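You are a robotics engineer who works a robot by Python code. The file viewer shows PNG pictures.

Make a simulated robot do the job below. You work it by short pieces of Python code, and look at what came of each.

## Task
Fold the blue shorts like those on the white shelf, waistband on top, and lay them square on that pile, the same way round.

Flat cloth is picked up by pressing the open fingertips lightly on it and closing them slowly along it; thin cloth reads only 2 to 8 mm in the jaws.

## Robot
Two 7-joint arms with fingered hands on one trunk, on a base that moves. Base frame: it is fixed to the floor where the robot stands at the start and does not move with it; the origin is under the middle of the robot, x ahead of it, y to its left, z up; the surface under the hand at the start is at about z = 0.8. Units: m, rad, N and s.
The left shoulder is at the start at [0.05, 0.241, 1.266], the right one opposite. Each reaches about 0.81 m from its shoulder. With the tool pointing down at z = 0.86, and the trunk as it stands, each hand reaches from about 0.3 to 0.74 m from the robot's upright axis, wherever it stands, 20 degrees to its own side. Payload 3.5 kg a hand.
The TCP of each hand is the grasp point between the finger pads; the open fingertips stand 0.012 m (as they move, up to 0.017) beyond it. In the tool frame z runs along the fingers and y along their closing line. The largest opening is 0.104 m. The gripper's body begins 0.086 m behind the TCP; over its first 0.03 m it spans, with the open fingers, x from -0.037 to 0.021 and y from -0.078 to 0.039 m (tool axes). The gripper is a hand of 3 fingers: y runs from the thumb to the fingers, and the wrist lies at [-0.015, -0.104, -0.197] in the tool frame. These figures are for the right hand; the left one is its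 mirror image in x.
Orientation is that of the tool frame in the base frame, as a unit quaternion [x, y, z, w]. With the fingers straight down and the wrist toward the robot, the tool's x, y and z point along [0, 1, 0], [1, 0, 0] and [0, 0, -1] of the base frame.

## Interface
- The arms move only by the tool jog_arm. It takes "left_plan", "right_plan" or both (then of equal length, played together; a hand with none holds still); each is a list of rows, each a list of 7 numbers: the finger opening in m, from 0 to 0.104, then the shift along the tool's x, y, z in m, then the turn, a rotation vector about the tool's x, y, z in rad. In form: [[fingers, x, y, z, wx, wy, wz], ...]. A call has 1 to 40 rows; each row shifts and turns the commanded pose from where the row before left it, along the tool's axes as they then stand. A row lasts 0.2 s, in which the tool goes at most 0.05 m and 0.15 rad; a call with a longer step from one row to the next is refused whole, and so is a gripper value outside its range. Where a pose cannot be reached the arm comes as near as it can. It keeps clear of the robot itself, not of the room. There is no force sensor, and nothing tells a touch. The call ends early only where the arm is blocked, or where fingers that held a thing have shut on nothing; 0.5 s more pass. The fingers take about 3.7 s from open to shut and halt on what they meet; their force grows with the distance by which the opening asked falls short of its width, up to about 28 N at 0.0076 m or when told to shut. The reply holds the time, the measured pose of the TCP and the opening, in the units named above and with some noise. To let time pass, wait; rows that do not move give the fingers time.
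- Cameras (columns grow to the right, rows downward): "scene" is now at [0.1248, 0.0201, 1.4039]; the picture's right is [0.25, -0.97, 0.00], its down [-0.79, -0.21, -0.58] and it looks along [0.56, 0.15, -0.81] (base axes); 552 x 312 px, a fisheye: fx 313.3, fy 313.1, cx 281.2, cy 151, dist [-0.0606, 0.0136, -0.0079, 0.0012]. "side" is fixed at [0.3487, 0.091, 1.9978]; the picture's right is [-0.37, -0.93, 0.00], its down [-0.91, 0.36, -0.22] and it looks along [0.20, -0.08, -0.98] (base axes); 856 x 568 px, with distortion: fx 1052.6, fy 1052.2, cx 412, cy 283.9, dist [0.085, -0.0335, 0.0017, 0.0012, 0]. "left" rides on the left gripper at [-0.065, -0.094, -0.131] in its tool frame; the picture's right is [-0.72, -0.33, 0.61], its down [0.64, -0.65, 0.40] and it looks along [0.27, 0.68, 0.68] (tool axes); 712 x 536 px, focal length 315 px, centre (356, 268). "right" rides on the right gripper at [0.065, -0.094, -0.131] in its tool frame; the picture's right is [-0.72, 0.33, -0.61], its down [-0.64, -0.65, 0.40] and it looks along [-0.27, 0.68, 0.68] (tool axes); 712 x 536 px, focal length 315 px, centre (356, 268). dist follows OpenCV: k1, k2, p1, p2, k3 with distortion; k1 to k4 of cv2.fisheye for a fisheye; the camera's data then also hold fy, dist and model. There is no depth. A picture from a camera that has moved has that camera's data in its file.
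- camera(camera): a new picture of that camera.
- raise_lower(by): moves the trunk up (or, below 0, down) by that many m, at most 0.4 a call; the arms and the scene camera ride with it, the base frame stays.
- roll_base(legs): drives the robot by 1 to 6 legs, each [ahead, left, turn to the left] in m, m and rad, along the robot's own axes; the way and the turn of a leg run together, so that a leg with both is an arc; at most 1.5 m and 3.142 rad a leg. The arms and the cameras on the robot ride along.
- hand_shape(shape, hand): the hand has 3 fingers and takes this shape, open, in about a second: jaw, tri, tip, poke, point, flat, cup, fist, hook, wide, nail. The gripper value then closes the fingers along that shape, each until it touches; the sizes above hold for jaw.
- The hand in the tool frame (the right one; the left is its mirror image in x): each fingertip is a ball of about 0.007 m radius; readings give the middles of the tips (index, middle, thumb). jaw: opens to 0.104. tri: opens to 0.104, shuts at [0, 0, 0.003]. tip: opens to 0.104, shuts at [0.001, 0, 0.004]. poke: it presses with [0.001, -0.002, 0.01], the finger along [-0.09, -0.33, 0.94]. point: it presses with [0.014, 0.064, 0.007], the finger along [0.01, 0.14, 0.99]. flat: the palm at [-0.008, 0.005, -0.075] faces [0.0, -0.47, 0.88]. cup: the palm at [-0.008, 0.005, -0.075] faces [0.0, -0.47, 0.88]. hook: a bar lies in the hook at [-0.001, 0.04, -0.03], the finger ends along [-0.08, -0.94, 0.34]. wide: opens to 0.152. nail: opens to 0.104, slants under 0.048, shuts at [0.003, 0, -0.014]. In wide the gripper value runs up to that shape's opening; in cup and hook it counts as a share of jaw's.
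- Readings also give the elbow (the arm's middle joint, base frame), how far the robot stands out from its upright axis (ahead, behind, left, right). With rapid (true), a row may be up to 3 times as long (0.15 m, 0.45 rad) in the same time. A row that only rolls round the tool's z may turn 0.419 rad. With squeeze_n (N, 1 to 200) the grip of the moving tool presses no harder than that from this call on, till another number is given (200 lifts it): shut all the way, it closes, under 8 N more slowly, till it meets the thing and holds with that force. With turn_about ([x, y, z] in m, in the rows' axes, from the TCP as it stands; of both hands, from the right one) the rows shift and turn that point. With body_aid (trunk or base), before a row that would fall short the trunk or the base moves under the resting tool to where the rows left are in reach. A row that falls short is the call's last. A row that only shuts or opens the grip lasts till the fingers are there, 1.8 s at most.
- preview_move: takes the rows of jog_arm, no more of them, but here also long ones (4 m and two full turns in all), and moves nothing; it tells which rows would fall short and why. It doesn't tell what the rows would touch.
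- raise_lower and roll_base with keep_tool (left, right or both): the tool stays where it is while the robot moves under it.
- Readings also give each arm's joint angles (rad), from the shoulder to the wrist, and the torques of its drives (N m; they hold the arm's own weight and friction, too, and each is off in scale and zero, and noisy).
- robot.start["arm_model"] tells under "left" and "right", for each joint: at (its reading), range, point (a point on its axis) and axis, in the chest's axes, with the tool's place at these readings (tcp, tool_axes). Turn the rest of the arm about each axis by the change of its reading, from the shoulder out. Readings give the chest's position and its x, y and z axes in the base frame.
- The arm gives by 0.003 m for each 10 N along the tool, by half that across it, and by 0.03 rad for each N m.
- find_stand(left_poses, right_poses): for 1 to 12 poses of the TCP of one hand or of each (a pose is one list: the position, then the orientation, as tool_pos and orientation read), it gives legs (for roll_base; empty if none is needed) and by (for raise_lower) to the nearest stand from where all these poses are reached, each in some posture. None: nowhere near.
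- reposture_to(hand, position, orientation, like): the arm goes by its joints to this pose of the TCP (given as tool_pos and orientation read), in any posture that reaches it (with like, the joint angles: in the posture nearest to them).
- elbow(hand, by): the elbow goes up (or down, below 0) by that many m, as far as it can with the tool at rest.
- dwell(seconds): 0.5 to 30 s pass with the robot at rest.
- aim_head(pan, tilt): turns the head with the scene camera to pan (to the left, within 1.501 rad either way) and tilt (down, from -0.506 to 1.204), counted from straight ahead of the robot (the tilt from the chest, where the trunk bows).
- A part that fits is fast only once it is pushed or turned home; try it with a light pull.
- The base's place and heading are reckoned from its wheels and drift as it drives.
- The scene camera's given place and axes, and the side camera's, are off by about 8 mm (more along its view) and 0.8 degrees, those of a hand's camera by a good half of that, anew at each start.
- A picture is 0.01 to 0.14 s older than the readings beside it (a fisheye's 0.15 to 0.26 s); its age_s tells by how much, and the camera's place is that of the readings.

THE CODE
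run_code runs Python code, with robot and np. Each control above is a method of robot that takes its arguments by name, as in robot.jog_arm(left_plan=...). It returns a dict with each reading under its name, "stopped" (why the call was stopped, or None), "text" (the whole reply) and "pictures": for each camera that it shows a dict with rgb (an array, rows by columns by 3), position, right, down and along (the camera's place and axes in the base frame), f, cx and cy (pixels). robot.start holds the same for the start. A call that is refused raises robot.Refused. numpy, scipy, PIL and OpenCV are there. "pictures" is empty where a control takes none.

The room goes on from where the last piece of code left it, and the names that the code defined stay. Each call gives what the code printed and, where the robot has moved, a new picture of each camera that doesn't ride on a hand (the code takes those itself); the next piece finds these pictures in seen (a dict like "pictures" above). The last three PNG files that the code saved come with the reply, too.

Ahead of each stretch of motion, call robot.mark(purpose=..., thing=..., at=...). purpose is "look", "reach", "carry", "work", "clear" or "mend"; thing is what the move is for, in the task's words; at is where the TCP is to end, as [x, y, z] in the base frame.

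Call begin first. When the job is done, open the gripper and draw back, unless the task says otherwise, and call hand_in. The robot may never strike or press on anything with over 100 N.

Request:
begin()

```text
The code runs in /workdir/runs/start0.
t: 0.0
left_tool_pos: [0.4092, 0.2036, 1.1197]
left_orientation: [0.707, 0.707, 0.0, 0.0]
left_grip_width: 0.1036
left_shape: jaw
left_fingertips: [[-0.0062, 0.0576, 0.0033], [0.0112, 0.0589, 0.0035], [0.0, -0.0594, 0.0018]]
left_joint angles: [1.236, 0.911, -0.878, 2.416, 1.0, -1.827, 1.206]
left_joint torques: [9.08, 1.69, 5.96, 0.29, -0.59, 0.23, 0.0]
left_elbow: [0.242, 0.465, 1.2]
right_tool_pos: [0.4813, -0.113, 1.0556]
right_orientation: [0.707, 0.707, -0.001, 0.001]
right_grip_width: 0.1036
right_shape: jaw
right_fingertips: [[0.0063, 0.0587, 0.0024], [-0.0106, 0.0593, 0.0039], [0.0001, -0.0597, 0.0013]]
right_joint angles: [0.607, -0.202, -0.265, 2.07, -0.25, -1.991, 0.141]
right_joint torques: [11.05, -3.81, -0.8, 3.35, -0.08, 0.5, 0.04]
right_elbow: [0.221, -0.173, 1.025]
trunk travel left (down, up): [-0.362, 0.392]
robot x, y, heading: [0.0005, -0.0038, -0.001]
stands out: [0.56, 0.24, 0.54, 0.3]
chest position: [0.03, 0.0, 1.2675]
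chest axes: [[0.9965, 0.0, -0.0834], [0.0, 1.0, 0.0], [0.0834, 0.0, 0.9965]]
head pan, tilt: [0.258, 0.953]
at 0 s; pictures: scene, side
```

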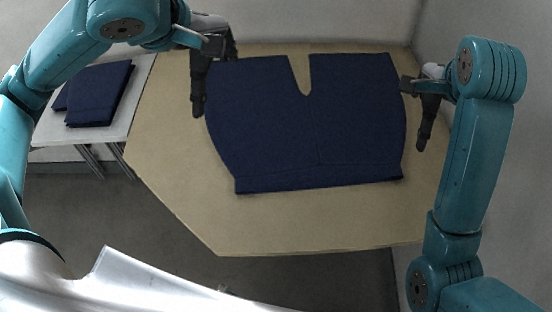

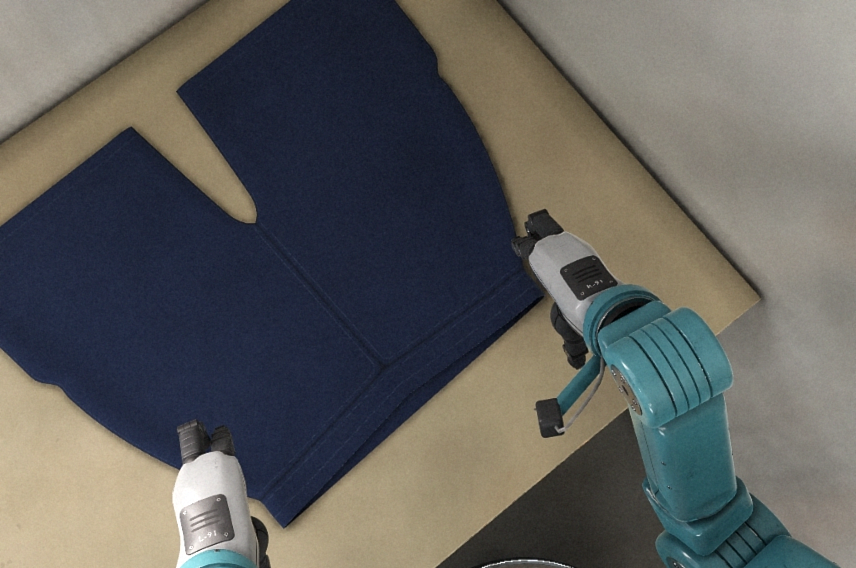

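```python
from PIL import Image
import cv2, json
print(robot.start.keys())
for k,v in robot.start['pictures'].items():
    print(k,{a:b for a,b in v.items() if a!='rgb'})
P={}
for c in ['scene','left','right']:
    r=robot.camera(camera=c); P[c]=r['pictures'][c]
    print(c,{a:b for a,b in P[c].items() if a!='rgb'})
Image.fromarray(P['scene']['rgb']).resize((1656,936),Image.LANCZOS).save('scene.png')
Image.fromarray(P['left']['rgb']).save('left.png')
Image.fromarray(P['right']['rgb']).save('right.png')
print(robot.start['arm_model'])
```

```text
dict_keys(['stopped', 'text', 't', 'left_tool_pos', 'left_orientation', 'left_grip_width', 'left_shape', 'left_fingertips', 'left_joint angles', 'left_joint torques', 'left_elbow', 'right_tool_pos', 'right_orientation', 'right_grip_width', 'right_shape', 'right_fingertips', 'right_joint angles', 'right_joint torques', 'right_elbow', 'trunk travel left (down, up)', 'robot x, y, heading', 'stands out', 'chest position', 'chest axes', 'head pan, tilt', 'pictures', 'arm_model'])
scene {'position': array([0.1248, 0.0201, 1.4039]), 'right': array([ 0.2546, -0.967 ,  0.    ]), 'down': array([-0.7878, -0.2074, -0.5799]), 'along': array([ 0.5608,  0.1477, -0.8147]), 'f': 313.3, 'cx': 281.2, 'cy': 151.0, 'fy': 313.1, 'dist': array([-0.0606,  0.0136, -0.0079,  0.0012]), 'model': 'fisheye', 'age_s': 0.256}
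right {'position': array([ 0.3879, -0.0481,  1.1873]), 'right': array([ 0.3252, -0.719 ,  0.6143]), 'down': array([-0.6536, -0.6403, -0.4035]), 'along': array([ 0.6834, -0.2702, -0.6781]), 'f': 314.8, 'cx': 356.0, 'cy': 268.0, 'age_s': 0.021}
left {'position': array([0.3141, 0.1382, 1.2509]), 'right': array([-0.3259, -0.7186, -0.6143]), 'down': array([-0.6522,  0.6414, -0.4041]), 'along': array([ 0.6844,  0.269 , -0.6777]), 'f': 314.8, 'cx': 356.0, 'cy': 268.0, 'age_s': 0.039}
side {'position': array([0.3487, 0.091 , 1.9978]), 'right': array([-0.3709, -0.9287,  0.    ]), 'down': array([-0.9061,  0.3619, -0.2194]), 'along': array([ 0.2037, -0.0814, -0.9756]), 'f': 1052.6, 'cx': 412.0, 'cy': 283.9, 'fy': 1052.2, 'dist': array([ 0.085 , -0.0335,  0.0017,  0.0012,  0.    ]), 'model': 'radial', 'age_s': 0.027}
scene {'position': array([0.1248, 0.0201, 1.4039]), 'right': array([ 0.2546, -0.967 ,  0.    ]), 'down': array([-0.7878, -0.2074, -0.5799]), 'along': array([ 0.5608,  0.1477, -0.8147]), 'f': 313.3, 'cx': 281.2, 'cy': 151.0, 'fy': 313.1, 'dist': array([-0.0606,  0.0136, -0.0079,  0.0012]), 'model': 'fisheye', 'age_s': 0.256}
left {'position': array([0.3141, 0.1382, 1.2509]), 'right': array([-0.3259, -0.7186, -0.6143]), 'down': array([-0.6522,  0.6414, -0.4041]), 'along': array([ 0.6844,  0.269 , -0.6777]), 'f': 314.8, 'cx': 356.0, 'cy': 268.0, 'age_s': 0.039}
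right {'position': array([ 0.3879, -0.0481,  1.1873]), 'right': array([ 0.3252, -0.719 ,  0.6143]), 'down': array([-0.6536, -0.6403, -0.4035]), 'along': array([ 0.6834, -0.2702, -0.6781]), 'f': 314.8, 'cx': 356.0, 'cy': 268.0, 'age_s': 0.021}
{'left': {'at': [1.23587, 0.91089, -0.87808, 2.41484, 1.00095, -1.82736, 1.20655], 'range': [[-1.15192, 2.96706], [-0.40143, 2.56563], [-2.56563, 2.56563], [0.03491, 2.51327], [-2.86234, 2.86234], [-2.00713, 2.00713], [-3.00197, 3.00197]], 'point': [[0.02, 0.1735, 0.0], [0.02, 0.2405, 0.0], [0.0724, 0.312, -0.0182], [0.2172, 0.4652, -0.0492], [0.2529, 0.3897, -0.0071], [0.2696, 0.2186, 0.0722], [0.3063, 0.2186, 0.0312]], 'axis': [[0.0, -1.0, 0.0], [0.3287, 0.0, 0.9444], [-0.579, -0.79, 0.2015], [0.2236, -0.3915, -0.8926], [-0.0883, 0.9039, -0.4186], [-0.6966, -0.3565, -0.6226], [-0.6663, -0.0005, 0.7457]], 'slides': [False, False, False, False, False, False, False], 'tcp': [0.3902, 0.2036, -0.1157], 'tool_axes': [[-0.0005, 1.0, 0.0001], [0.9965, 0.0005, 0.0833], [0.0833, 0.0002, -0.9965]]}, 'right': {'at': [0.60685, -0.20193, -0.26599, 2.06944, -0.24976, -1.9916, 0.14155], 'range': [[-1.15192, 2.96706], [-0.40143, 2.56563], [-2.56563, 2.56563], [0.03491, 2.51327], [-2.86234, 2.86234], [-2.00713, 2.00713], [-3.00197, 3.00197]], 'point': [[0.02, -0.1735, 0.0], [0.02, -0.2405, 0.0], [0.0706, -0.2224, -0.0728], [0.2104, -0.1726, -0.2257], [0.2708, -0.1524, -0.1571], [0.347, -0.1277, 0.0145], [0.3836, -0.1278, -0.0266]], 'axis': [[0.0, -1.0, 0.0], [-0.8215, 0.0, -0.5703], [0.5587, 0.2006, -0.8048], [0.3264, -0.9452, -0.0091], [0.4024, 0.1302, 0.9061], [0.1049, -0.9899, 0.0957], [0.6657, -0.0016, -0.7462]], 'slides': [False, False, False, False, False, False, False], 'tcp': [0.4674, -0.113, -0.1735], 'tool_axes': [[0.0004, 1.0, -0.0018],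 [0.9966, -0.0003, 0.0826], [0.0826, -0.0018, -0.9966]]}}
at 0 s; pictures: scene.png, left.png, right.png
```

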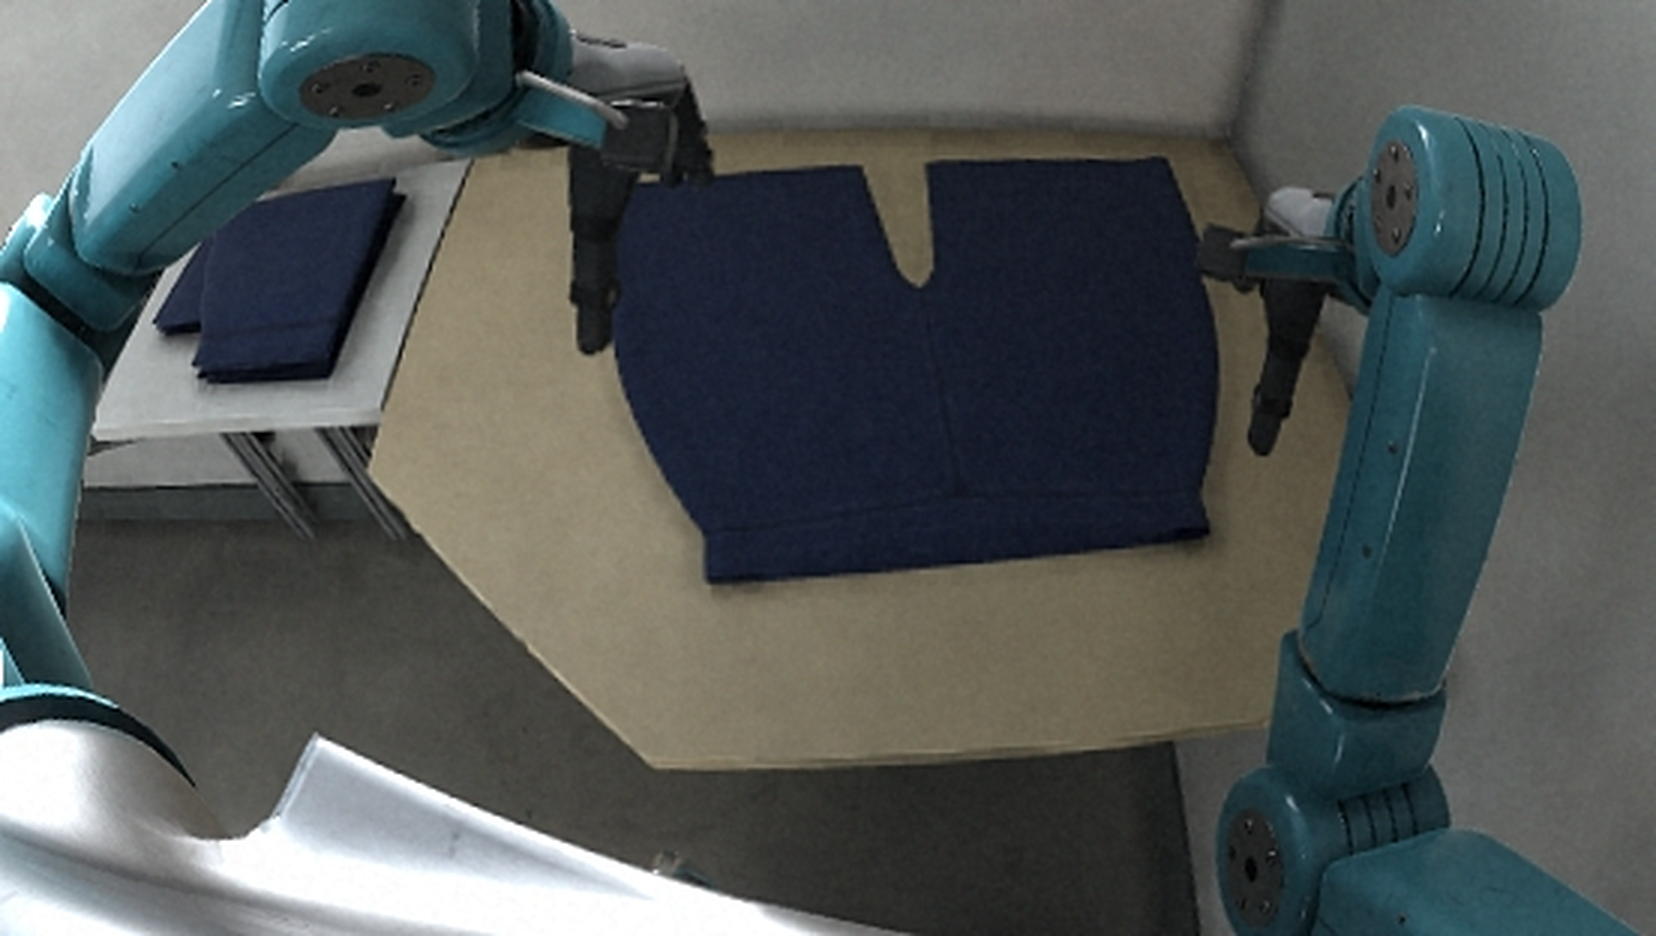

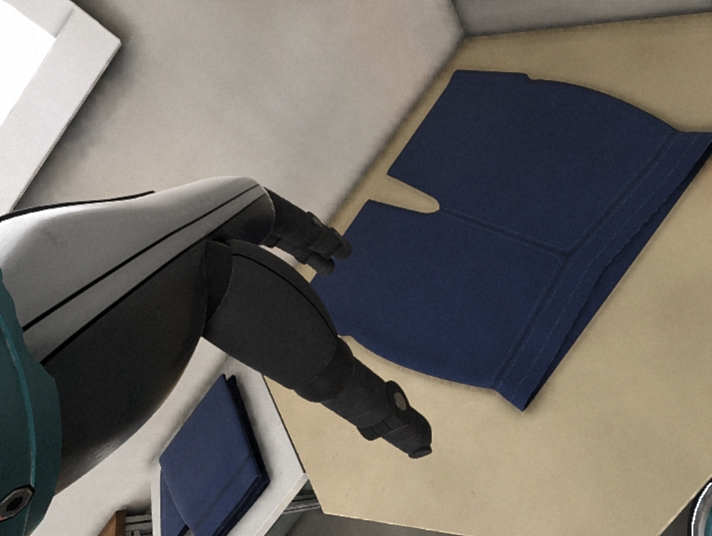

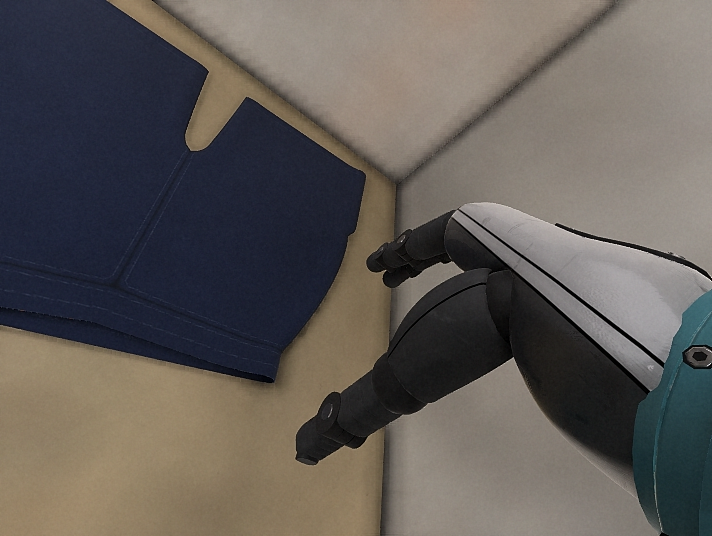

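```python
from scipy.spatial.transform import Rotation as Rot
P['side']=robot.start['pictures']['side']
def Kof(p): return np.array([[p['f'],0,p['cx']],[0,p.get('fy',p['f']),p['cy']],[0,0,1.]])
def Rof(p): return np.array([p['right'],p['down'],p['along']],float)
def proj(p,X):
    X=np.asarray(X,float).reshape(-1,3)
    c=(X-p['position'])@Rof(p).T
    m=p.get('model')
    if m=='fisheye':
        r=np.hypot(c[:,0],c[:,1]); th=np.arctan2(r,c[:,2]); k=p['dist']
        td=th*(1+k[0]*th**2+k[1]*th**4+k[2]*th**6+k[3]*th**8)
        s=td/np.maximum(r,1e-9); x=c[:,0]*s; y=c[:,1]*s
    else:
        z=np.where(c[:,2]>1e-3,c[:,2],np.nan)
        x=c[:,0]/z; y=c[:,1]/z
        if m=='radial':
            k1,k2,p1,p2,k3=p['dist']; r2=x*x+y*y
            r2c=np.where(r2<0.6,r2,np.nan)
            s=1+k1*r2c+k2*r2c**2+k3*r2c**3
            x,y=x*s+2*p1*x*y+p2*(r2+2*x*x), y*s+p1*(r2+2*y*y)+2*p2*x*y
    return np.stack([p['f']*x+p['cx'],p.get('fy',p['f'])*y+p['cy']],1)
def ray(p,uv):
    uv=np.asarray(uv,float).reshape(-1,1,2); m=p.get('model')
    if m=='fisheye': n=cv2.fisheye.undistortPoints(uv,Kof(p),np.array(p['dist'],float)).reshape(-1,2)
    elif m=='radial': n=cv2.undistortPoints(uv,Kof(p),np.array(p['dist'],float)).reshape(-1,2)
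    else: n=(uv.reshape(-1,2)-[p['cx'],p['cy']])/p['f']
    d=np.c_[n,np.ones(len(n))]@Rof(p)
    return d/np.linalg.norm(d,axis=1,keepdims=True)
def hit(p,uv,z):
    d=ray(p,uv); t=(z-p['position'][2])/d[:,2]
    return p['position']+d*t[:,None]
def tri(obs):
    A=np.zeros((3,3));b=np.zeros(3)
    for p,uv in obs:
        d=ray(p,uv)[0]; M=np.eye(3)-np.outer(d,d); A+=M; b+=M@p['position']
    X=np.linalg.solve(A,b)
    return X,[np.round(proj(p,X)[0]-uv,1) for p,uv in obs]
def ortho(p,z,xr,yr,s=1000,gain=1.0,grid=True):
    xs=np.arange(xr[1],xr[0],-1/s); ys=np.arange(yr[1],yr[0],-1/s)
    X,Y=np.meshgrid(xs,ys,indexing='ij')
    uv=proj(p,np.stack([X.ravel(),Y.ravel(),np.full(X.size,z)],1)); uv=np.nan_to_num(uv,nan=-100).astype(np.float32)
    im=cv2.remap(np.ascontiguousarray(p['rgb']),uv[:,0].reshape(X.shape),uv[:,1].reshape(X.shape),cv2.INTER_CUBIC)
    im=(255*(im/255.)**(1/gain)).astype(np.uint8)
    if grid:
        for x in np.arange(np.ceil(xr[0]*10)/10,xr[1],0.1):
            r=int(round((xr[1]-x)*s)); cv2.putText(im,'%.1f'%x,(2,r-2),0,0.45,(255,255,0),1)
            for y in np.arange(np.ceil(yr[0]*10)/10,yr[1],0.1):
                c=int(round((yr[1]-y)*s)); cv2.drawMarker(im,(c,r),(255,255,0),cv2.MARKER_CROSS,7,1)
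        for y in np.arange(np.ceil(yr[0]*10)/10,yr[1],0.1):
            c=int(round((yr[1]-y)*s)); cv2.putText(im,'%.1f'%y,(c+2,12),0,0.45,(255,255,0),1)
    return im
def save(im,n): Image.fromarray(im).save(n)
print('crotch',tri([(P['side'],(255,223)),(P['scene'],(306.5,96)),(P['left'],(439,210)),(P['right'],(191,151))]))
print('waistL',tri([(P['side'],(285,527)),(P['scene'],(236,194.5)),(P['left'],(523,411))]))
print('hem RL inner',tri([(P['side'],(177,91)),(P['scene'],(309,54)),(P['left'],(387,175)),(P['right'],(247,96))]))
print('hem LL inner',tri([(P['side'],(133,127)),(P['scene'],(287.5,55)),(P['left'],(369,199)),(P['right'],(209,70))]))
print('pile far right',tri([(P['scene'],(131,59)),(P['left'],(224,374))]))
print('pile near right',tri([(P['scene'],(110,125.5)),(P['left'],(269,482))]))
print('shelf corner',tri([(P['scene'],(127,141)),(P['left'],(307,478))]))
save(ortho(P['scene'],0.8,(0.0,1.2),(-0.5,1.1),800,1.5),'a.png')
save(ortho(P['side'],0.8,(0.2,1.1),(-0.4,0.7),1000,1.5),'b.png')
save(ortho(P['left'],0.8,(0.0,1.2),(-0.5,1.1),800,1.5),'c.png')
```

```text
crotch (array([0.74279729, 0.11885694, 0.79113489]), [array([12.6, -8.1]), array([-3.1,  0.5]), array([-0.8,  2.3]), array([-2.5, -3.9])])
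waistL (array([0.39960805, 0.20946818, 0.79347908]), [array([11. , -8.1]), array([-6. ,  0.9]), array([-3. , -1.1])])
hem RL inner (array([0.93175751, 0.14914363, 0.796821  ]), [array([12.6, -7.5]), array([-2.7,  0.5]), array([-1. ,  1.9]), array([-1.6, -3. ])])
hem LL inner (array([0.9080846 , 0.21438674, 0.79780956]), [array([11.5, -8.2]), array([-2.7,  0.1]), array([-0.1,  2.3]), array([-1.5, -3.3])])
pile far right (array([0.70575445, 0.65261802, 0.88424371]), [array([ 0.1, -1. ]), array([1.2, 1. ])])
pile near right (array([0.4803655 , 0.59572539, 0.84519455]), [array([-1.3, -2.4]), array([4.7, 0.6])])
shelf corner (array([0.45911321, 0.52987319, 0.82503817]), [array([-2.2, -2.8]), array([ 6.2, -0.2])])
at 0 s; pictures: a.png, b.png, c.png
```

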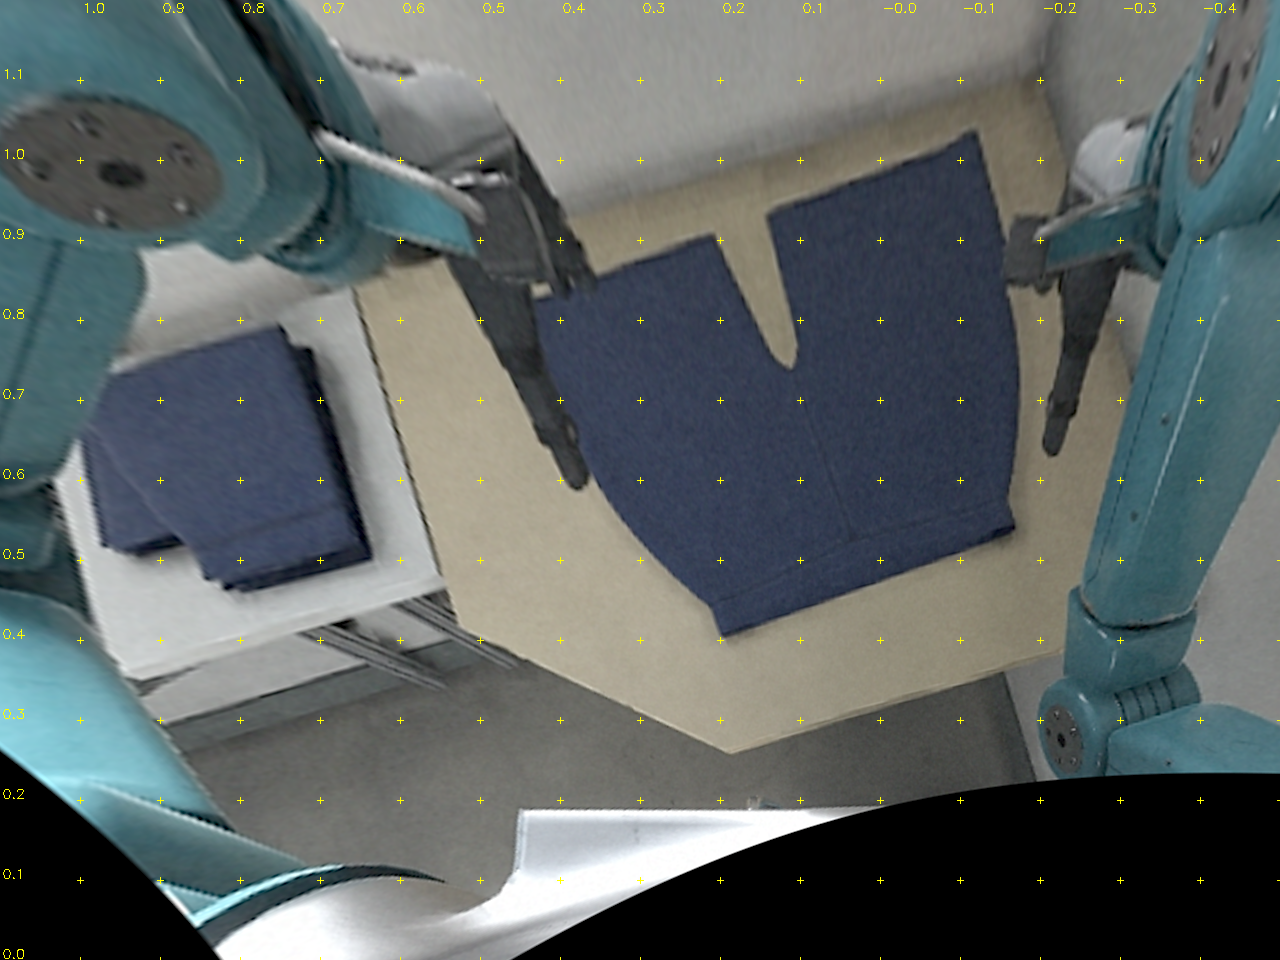

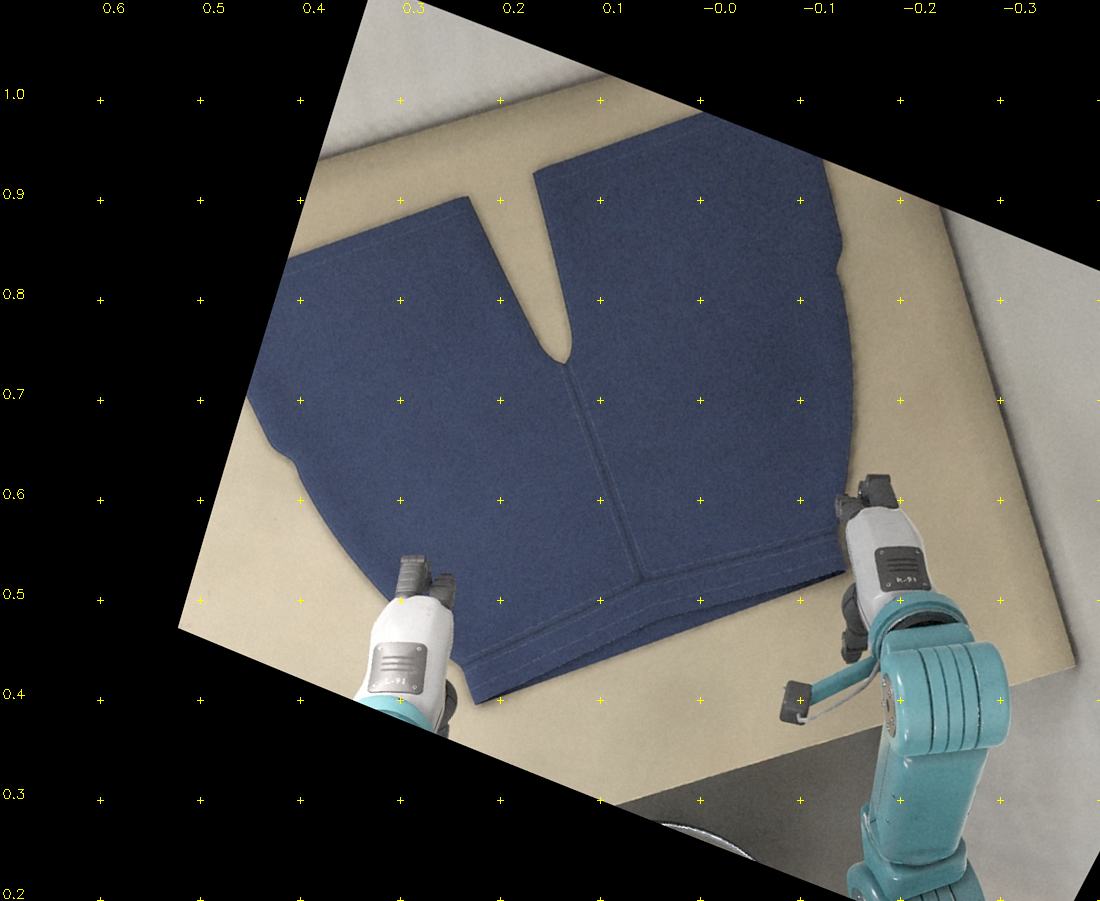

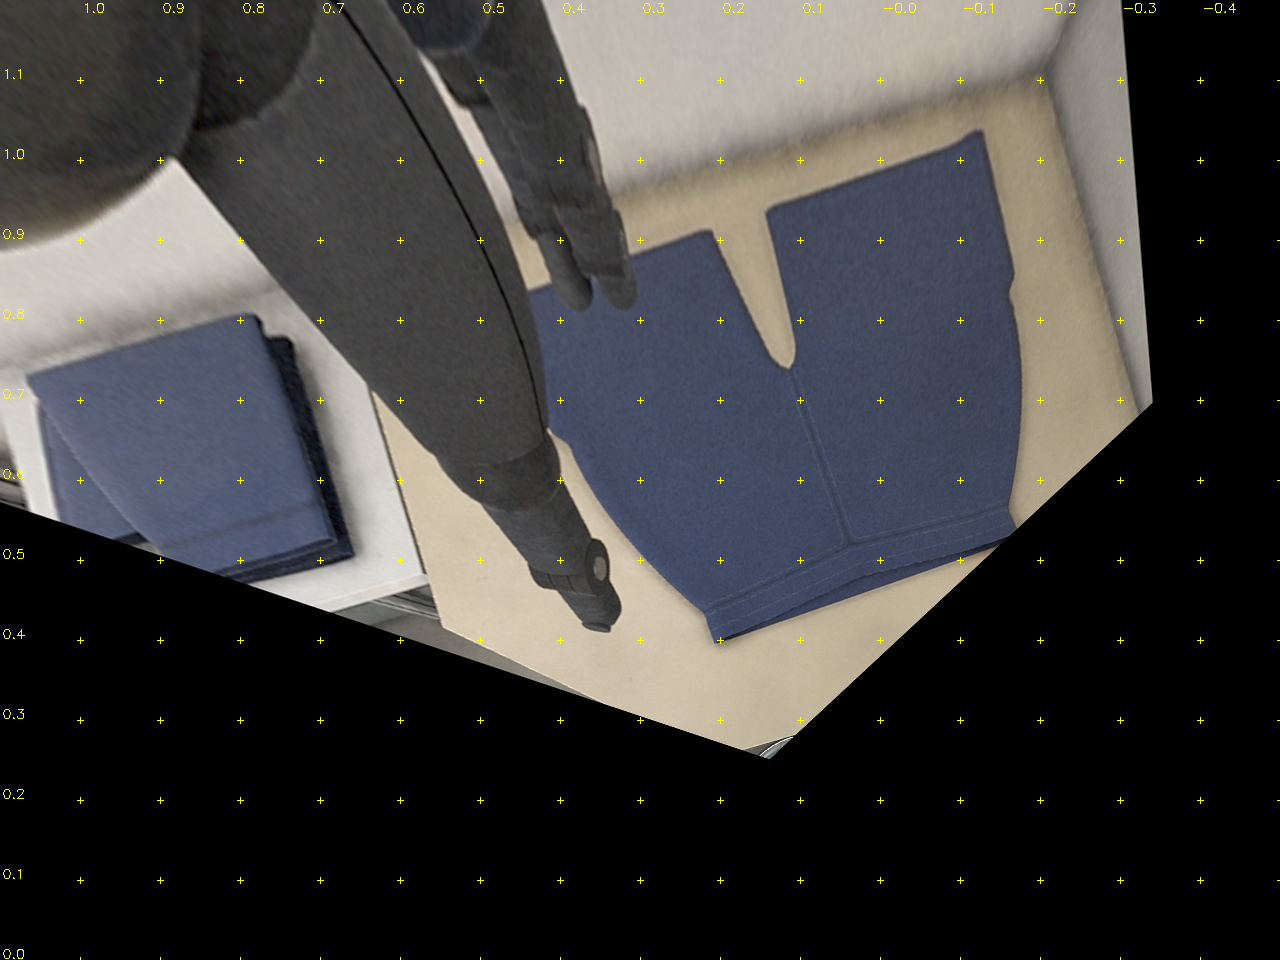

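```python
def crop(p,box,k=4,g=1.8):
    im=p['rgb'][box[1]:box[3],box[0]:box[2]]
    im=(255*(im/255.)**(1/g)).astype(np.uint8)
    return cv2.resize(im,None,fx=k,fy=k,interpolation=cv2.INTER_CUBIC)
def avgpic(c,n=6):
    ps=[robot.camera(camera=c)['pictures'][c] for i in range(n)]
    p=dict(ps[-1]); p['rgb']=np.mean([q['rgb'].astype(float) for q in ps],0).round().astype(np.uint8); return p
P['scene']=avgpic('scene');P['left']=avgpic('left');P['right']=avgpic('right');P['side']=avgpic('side',3)
save(crop(P['scene'],(20,40,170,160),8,2.2),'a.png')
save(crop(P['left'],(130,350,330,536),6,2.0),'b.png')
save(crop(P['side'],(0,0,856,568),1.7,2.0),'c.png')
```

```text
at 0 s; pictures: a.png, b.png, c.png
```

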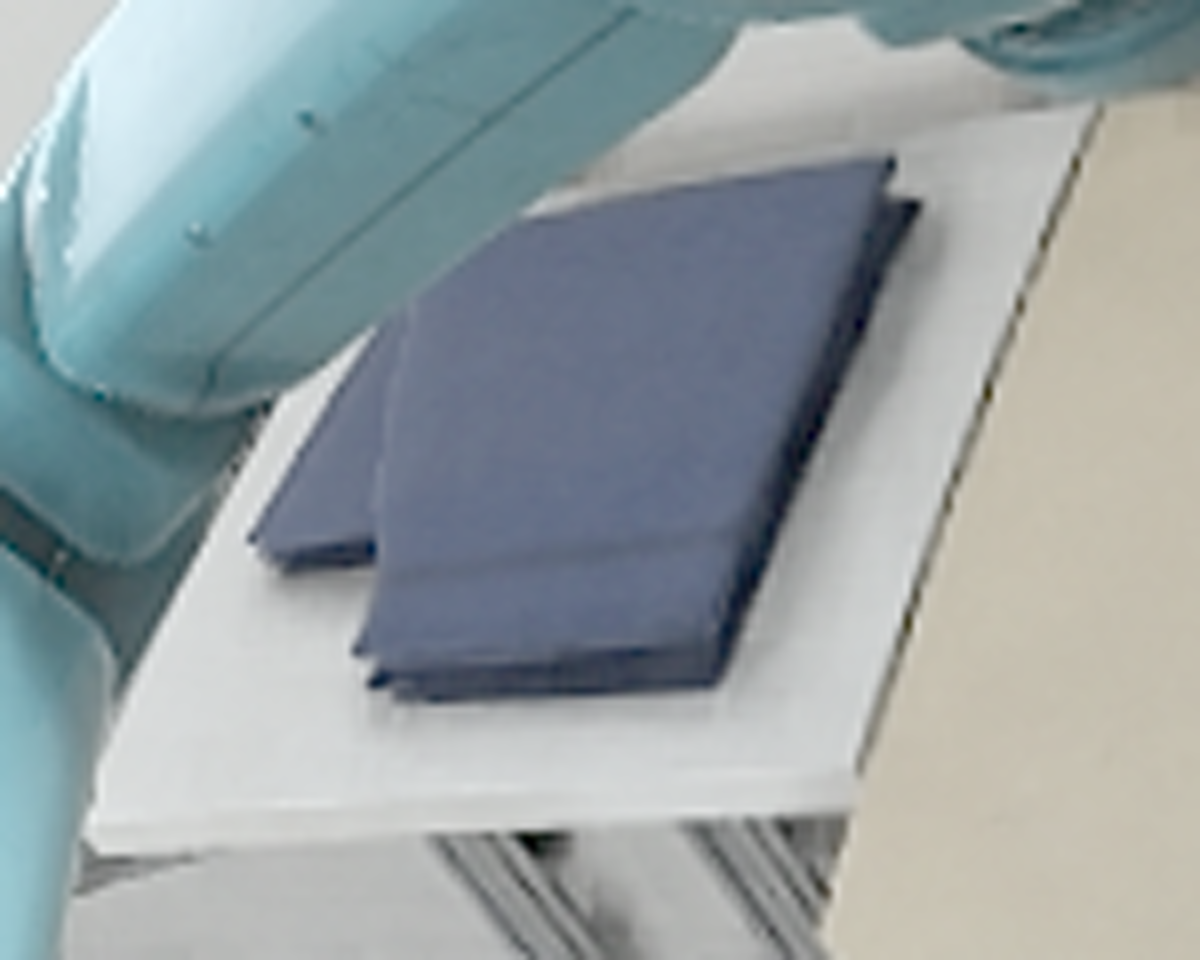

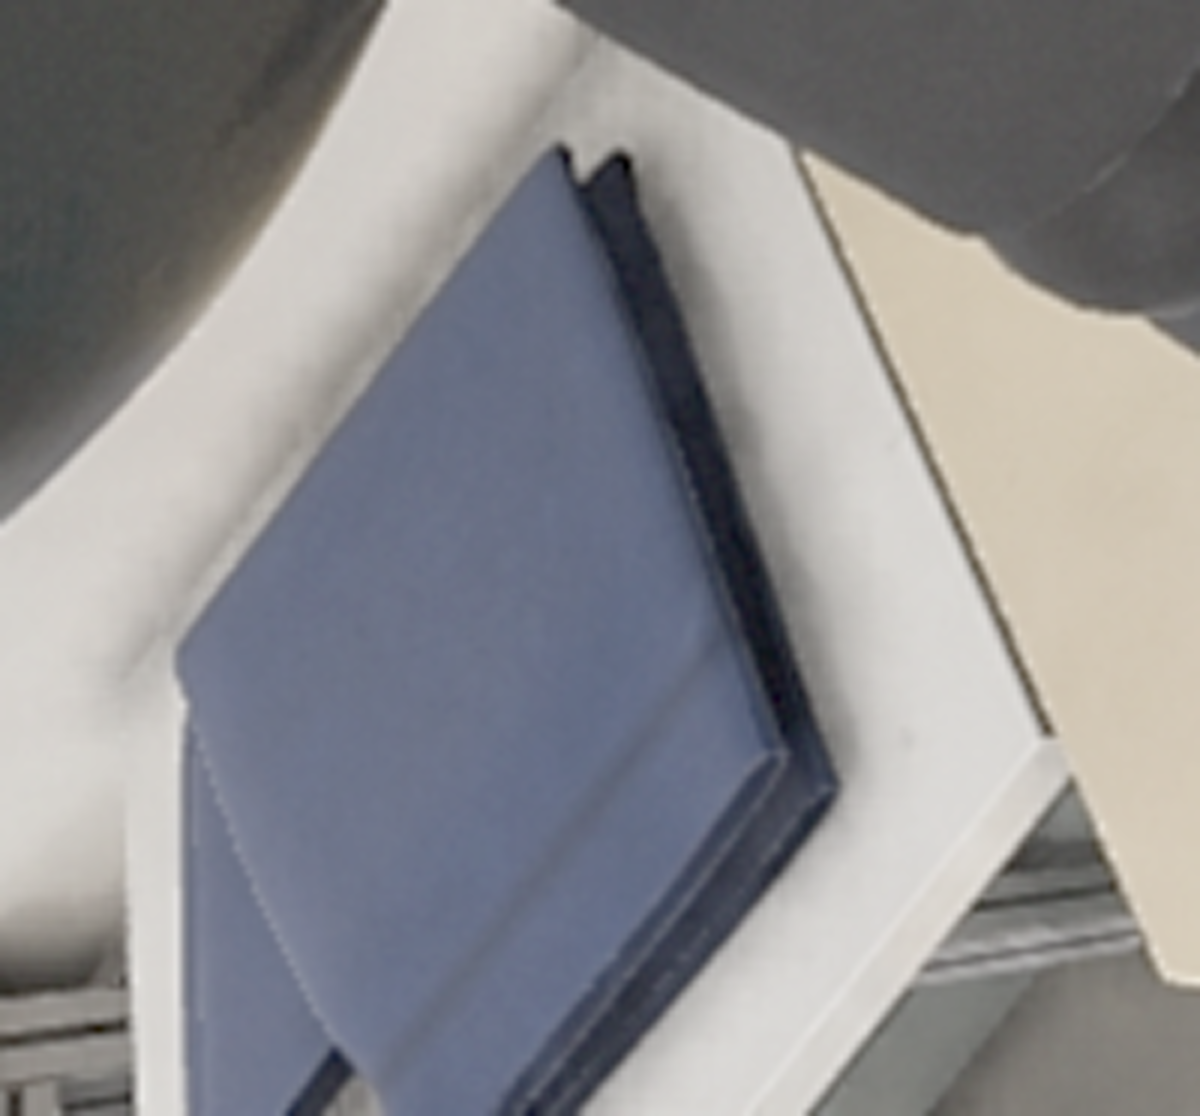

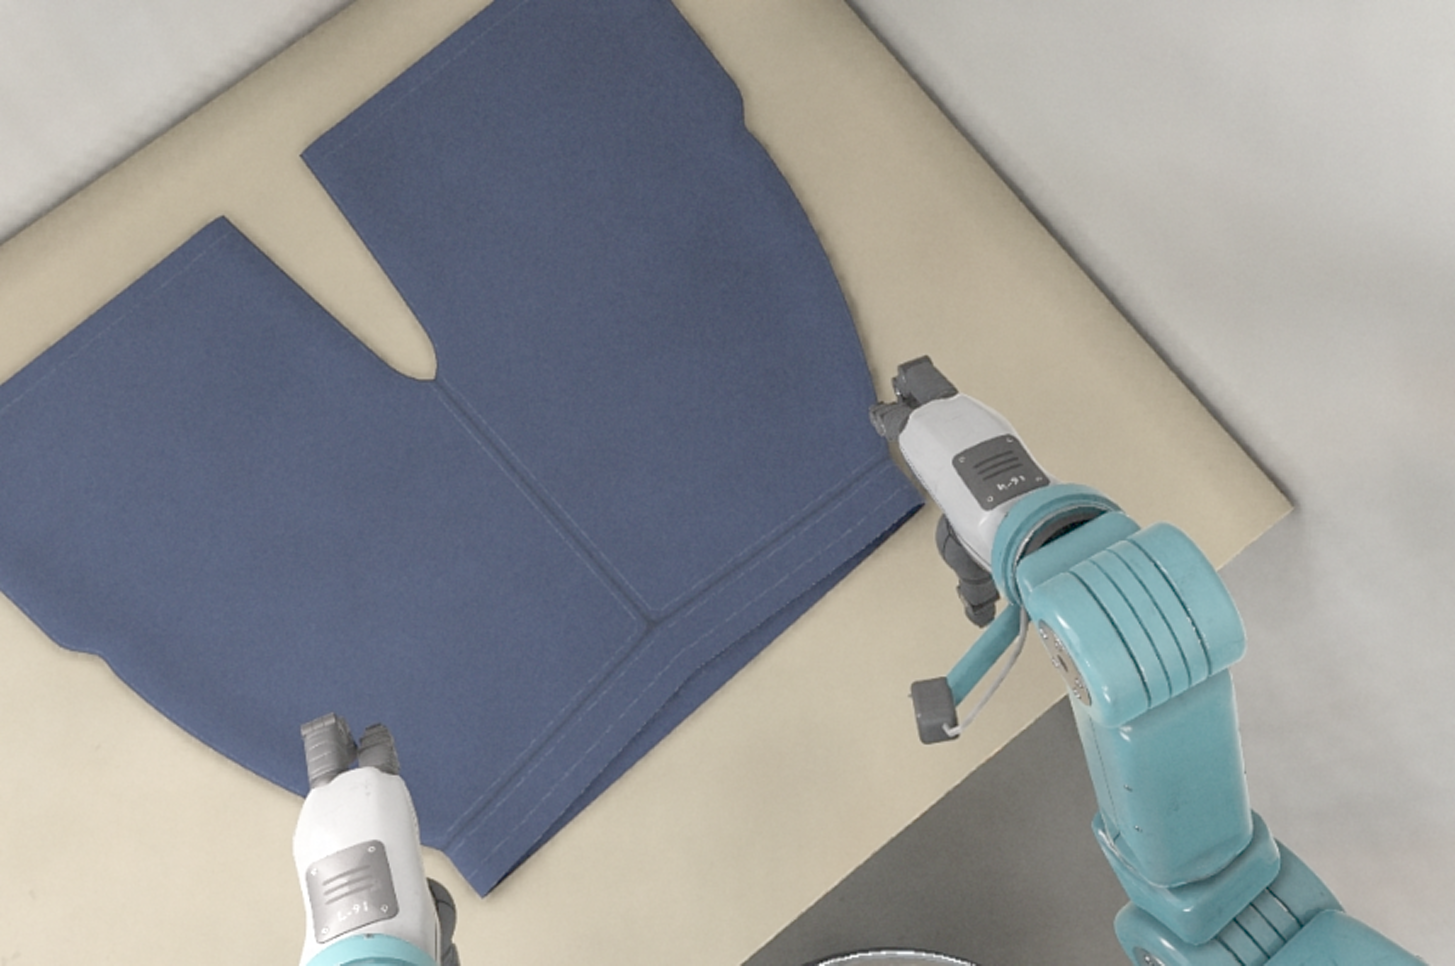

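```python
TH=np.radians(17.3)
U=np.array([np.cos(TH),np.sin(TH),0]);V=np.array([-np.sin(TH),np.cos(TH),0]);Z=np.array([0,0,1.])
def W(u,v,z): return u*U+v*V+z*Z
def UV(p): p=np.asarray(p); return np.stack([p@U,p@V,p@Z],-1)
R0=np.array([[0,1,0],[1,0,0],[0,0,-1.]]).T
def ori(yaw,pitch=0,roll=0):
    # yaw (deg, in table frame) of thumb->fingers; pitch>0: fingers lean forward; roll>0: fingers point to the left
    return Rot.from_euler('z',TH+np.radians(yaw))*Rot.from_euler('x',np.radians(roll))*Rot.from_euler('y',-np.radians(pitch))*Rot.from_matrix(R0)
def pose(p,R): return [float(x) for x in list(p)+list(R.as_quat())]
for pit in (0,15,30):
  for name,kw in [('R far',dict(right_poses=[pose(W(0.91,-0.39,0.81),ori(0,pit))])),
                ('R far both',dict(right_poses=[pose(W(0.91,-0.39,0.81),ori(0,pit)),pose(W(0.91,0.16,0.81),ori(20,pit))])),
                ('L far both',dict(left_poses=[pose(W(0.91,-0.39,0.81),ori(-30,pit)),pose(W(0.91,0.16,0.81),ori(0,pit))]))]:
    try: print(pit,name,robot.find_stand(**kw)['text'])
    except Exception as e: print(name,e)
print(hit(P['scene'],(222,288),0.1),hit(P['scene'],(222,288),0.3))
```

```text
0 R far legs: [[0.225, -0.075, 0.0], [0.0, 0.0, 1.047]]
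by: -0.1
0 R far both legs: [[0.225, -0.075, 0.0], [0.0, 0.0, 1.571]]
by: -0.1
0 L far both legs: [[0.225, -0.075, 0.0], [0.0, 0.0, -0.524]]
by: -0.1
15 R far legs: [[0.225, 0.0, 0.0], [0.0, 0.0, 0.524]]
by: -0.1
15 R far both legs: [[0.225, -0.075, 0.0], [0.0, 0.0, 1.571]]
by: -0.1
15 L far both legs: [[0.225, -0.075, 0.0], [0.0, 0.0, -0.524]]
by: -0.1
30 R far legs: [[0.225, 0.0, 0.0], [0.0, 0.0, 0.524]]
by: -0.1
30 R far both legs: [[0.225, -0.075, 0.0], [0.0, 0.0, 1.571]]
by: -0.1
30 L far both legs: [[0.225, -0.075, 0.0], [0.0, 0.0, -0.524]]
by: -0.1
[[0.27787077 0.31679521 0.1       ]] [[0.25439185 0.27128632 0.3       ]]
at 0 s; pictures: scene, side
```

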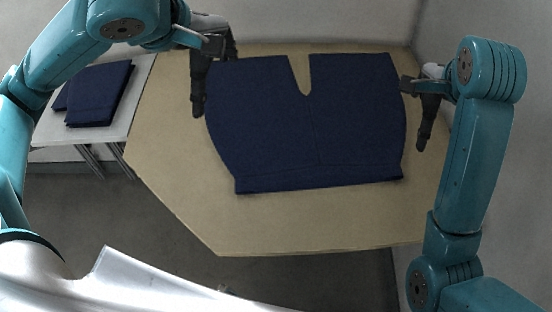

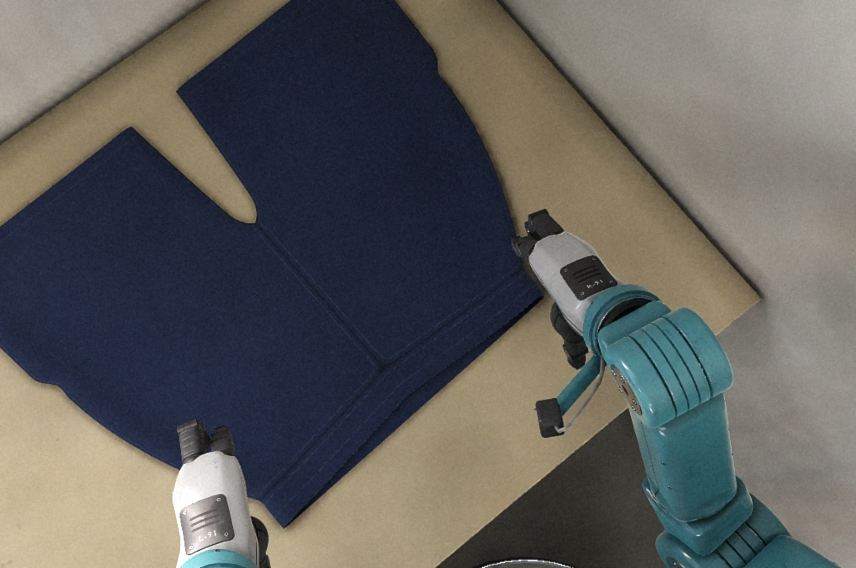

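```python
for u in (0.7,0.8,0.9,1.0,1.1,1.2,1.4):
  for v in (-0.3,0.1,0.56):
    kw=dict(right_poses=[pose(W(u,v-0.13,0.81),ori(0,0))],left_poses=[pose(W(u,v+0.13,0.81),ori(0,0))])
    try:
        r=robot.find_stand(**kw); print(u,v,r['text'].replace('\n',' '))
    except Exception as e: print(u,v,e)
```

```text
0.7 -0.3 legs: [[0.225, 0.0, 0.0]] by: -0.1
0.7 0.1 legs: [[0.15, 0.15, 0.0]] by: -0.1
0.7 0.56 legs: [[0.15, 0.45, 0.0]] by: -0.1
0.8 -0.3 legs: [[0.225, -0.075, 0.0], [0.0, 0.0, 0.262]] by: -0.1
0.8 0.1 legs: [[0.15, 0.225, 0.0], [0.0, 0.0, 0.262]] by: -0.1
0.8 0.56 legs: [[0.225, 0.525, 0.0]] by: -0.1
0.9 -0.3 legs: None by: None
0.9 0.1 legs: [[0.3, 0.525, 0.0]] by: -0.1
0.9 0.56 legs: [[0.3, 0.525, 0.0]] by: -0.1
1.0 -0.3 legs: None by: None
1.0 0.1 legs: [[0.3, 0.525, 0.0]] by: -0.1
1.0 0.56 legs: [[0.3, 0.675, 0.0]] by: -0.1
1.1 -0.3 legs: None by: None
1.1 0.1 legs: None by: None
1.1 0.56 legs: [[0.3, 0.75, 0.0], [0.0, 0.0, 0.262]] by: -0.1
1.2 -0.3 legs: None by: None
1.2 0.1 legs: None by: None
1.2 0.56 legs: [[0.3, 0.825, 0.0], [0.0, 0.0, 0.262]] by: -0.1
1.4 -0.3 legs: None by: None
1.4 0.1 legs: None by: None
1.4 0.56 legs: None by: None
at 0 s; pictures: scene, side
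```

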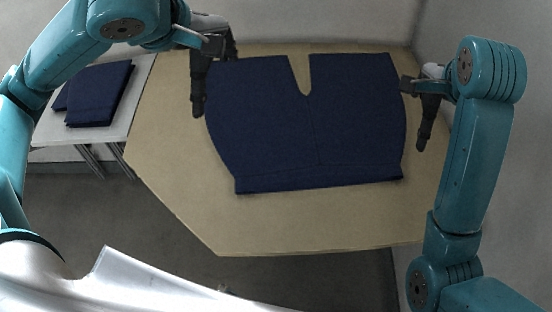

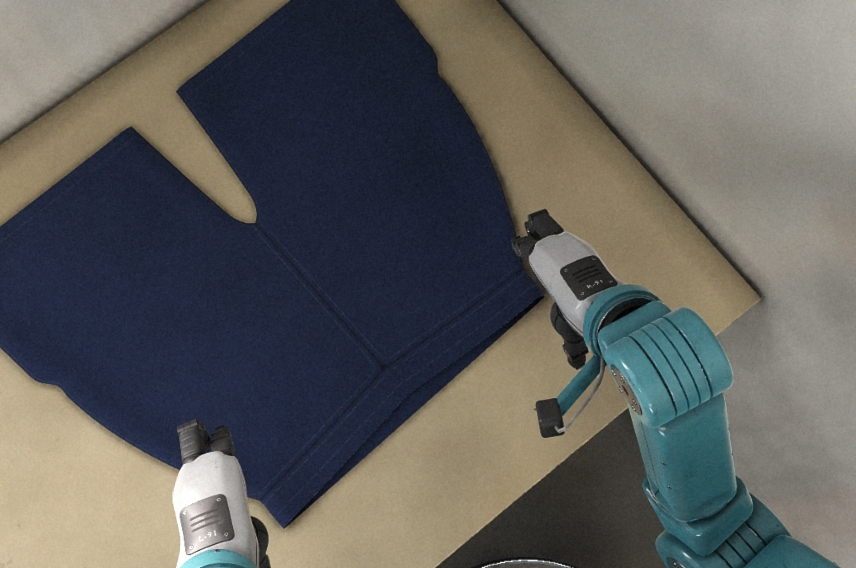

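```python
from scipy.optimize import least_squares
from scipy import ndimage as ndi
def bluemask(p):
    im=p['rgb'].astype(float)+4
    r,g,b=im[...,0],im[...,1],im[...,2]
    m=(b>1.25*r)&(b>1.22*g)
    return ndi.binary_opening(m,iterations=1)
def panel(items,k=8,h=20):
    out=[]
    for p,(x,y) in items:
        x0=int(round(x))-h;y0=int(round(y))-h
        im=cv2.copyMakeBorder(p['rgb'],60,60,60,60,cv2.BORDER_CONSTANT)[y0+60:y0+60+2*h,x0+60:x0+60+2*h]
        im=(255*(im/255.)**(1/1.8)).astype(np.uint8)
        im=cv2.resize(im,None,fx=k,fy=k,interpolation=cv2.INTER_CUBIC)
        cv2.drawMarker(im,(int((x-x0+0.5)*k),int((y-y0+0.5)*k)),(255,0,0),cv2.MARKER_CROSS,12,1)
        cv2.putText(im,'%.1f,%.1f'%(x,y),(2,12),0,0.45,(255,255,0),1)
        out.append(im)
    n=6
    while len(out)%n: out.append(np.zeros_like(out[0]))
    return np.vstack([np.hstack(out[i:i+n]) for i in range(0,len(out),n)])
OBS={
'crotch':dict(side=(255,223),scene=(306.5,96),left=(439,210),right=(191,151)),
'waistL':dict(side=(285,527),scene=(236,194.5),left=(523,411)),
'waistR':dict(side=(543,297),scene=(403,178),right=(274,382)),
'hemRi':dict(side=(177,91),scene=(309,54),left=(387,175),right=(247,96)),
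'hemLi':dict(side=(133,127),scene=(287.5,55),left=(369,199),right=(209,70)),
'hemRo':dict(scene=(389,52),left=(455,70),right=(366,176)),
'junc':dict(side=(383,368),left=(568,255),right=(119,285)),
'tabA':dict(scene=(123,156),left=(323,513)),
'tabB':dict(scene=(217,256)),
'tabC':dict(side=(761,298)),
}
items=[(P[c],uv) for k,o in OBS.items() for c,uv in o.items()]
save(panel(items,8,14),'a.png')
```

```text
at 0 s; pictures: a.png
```

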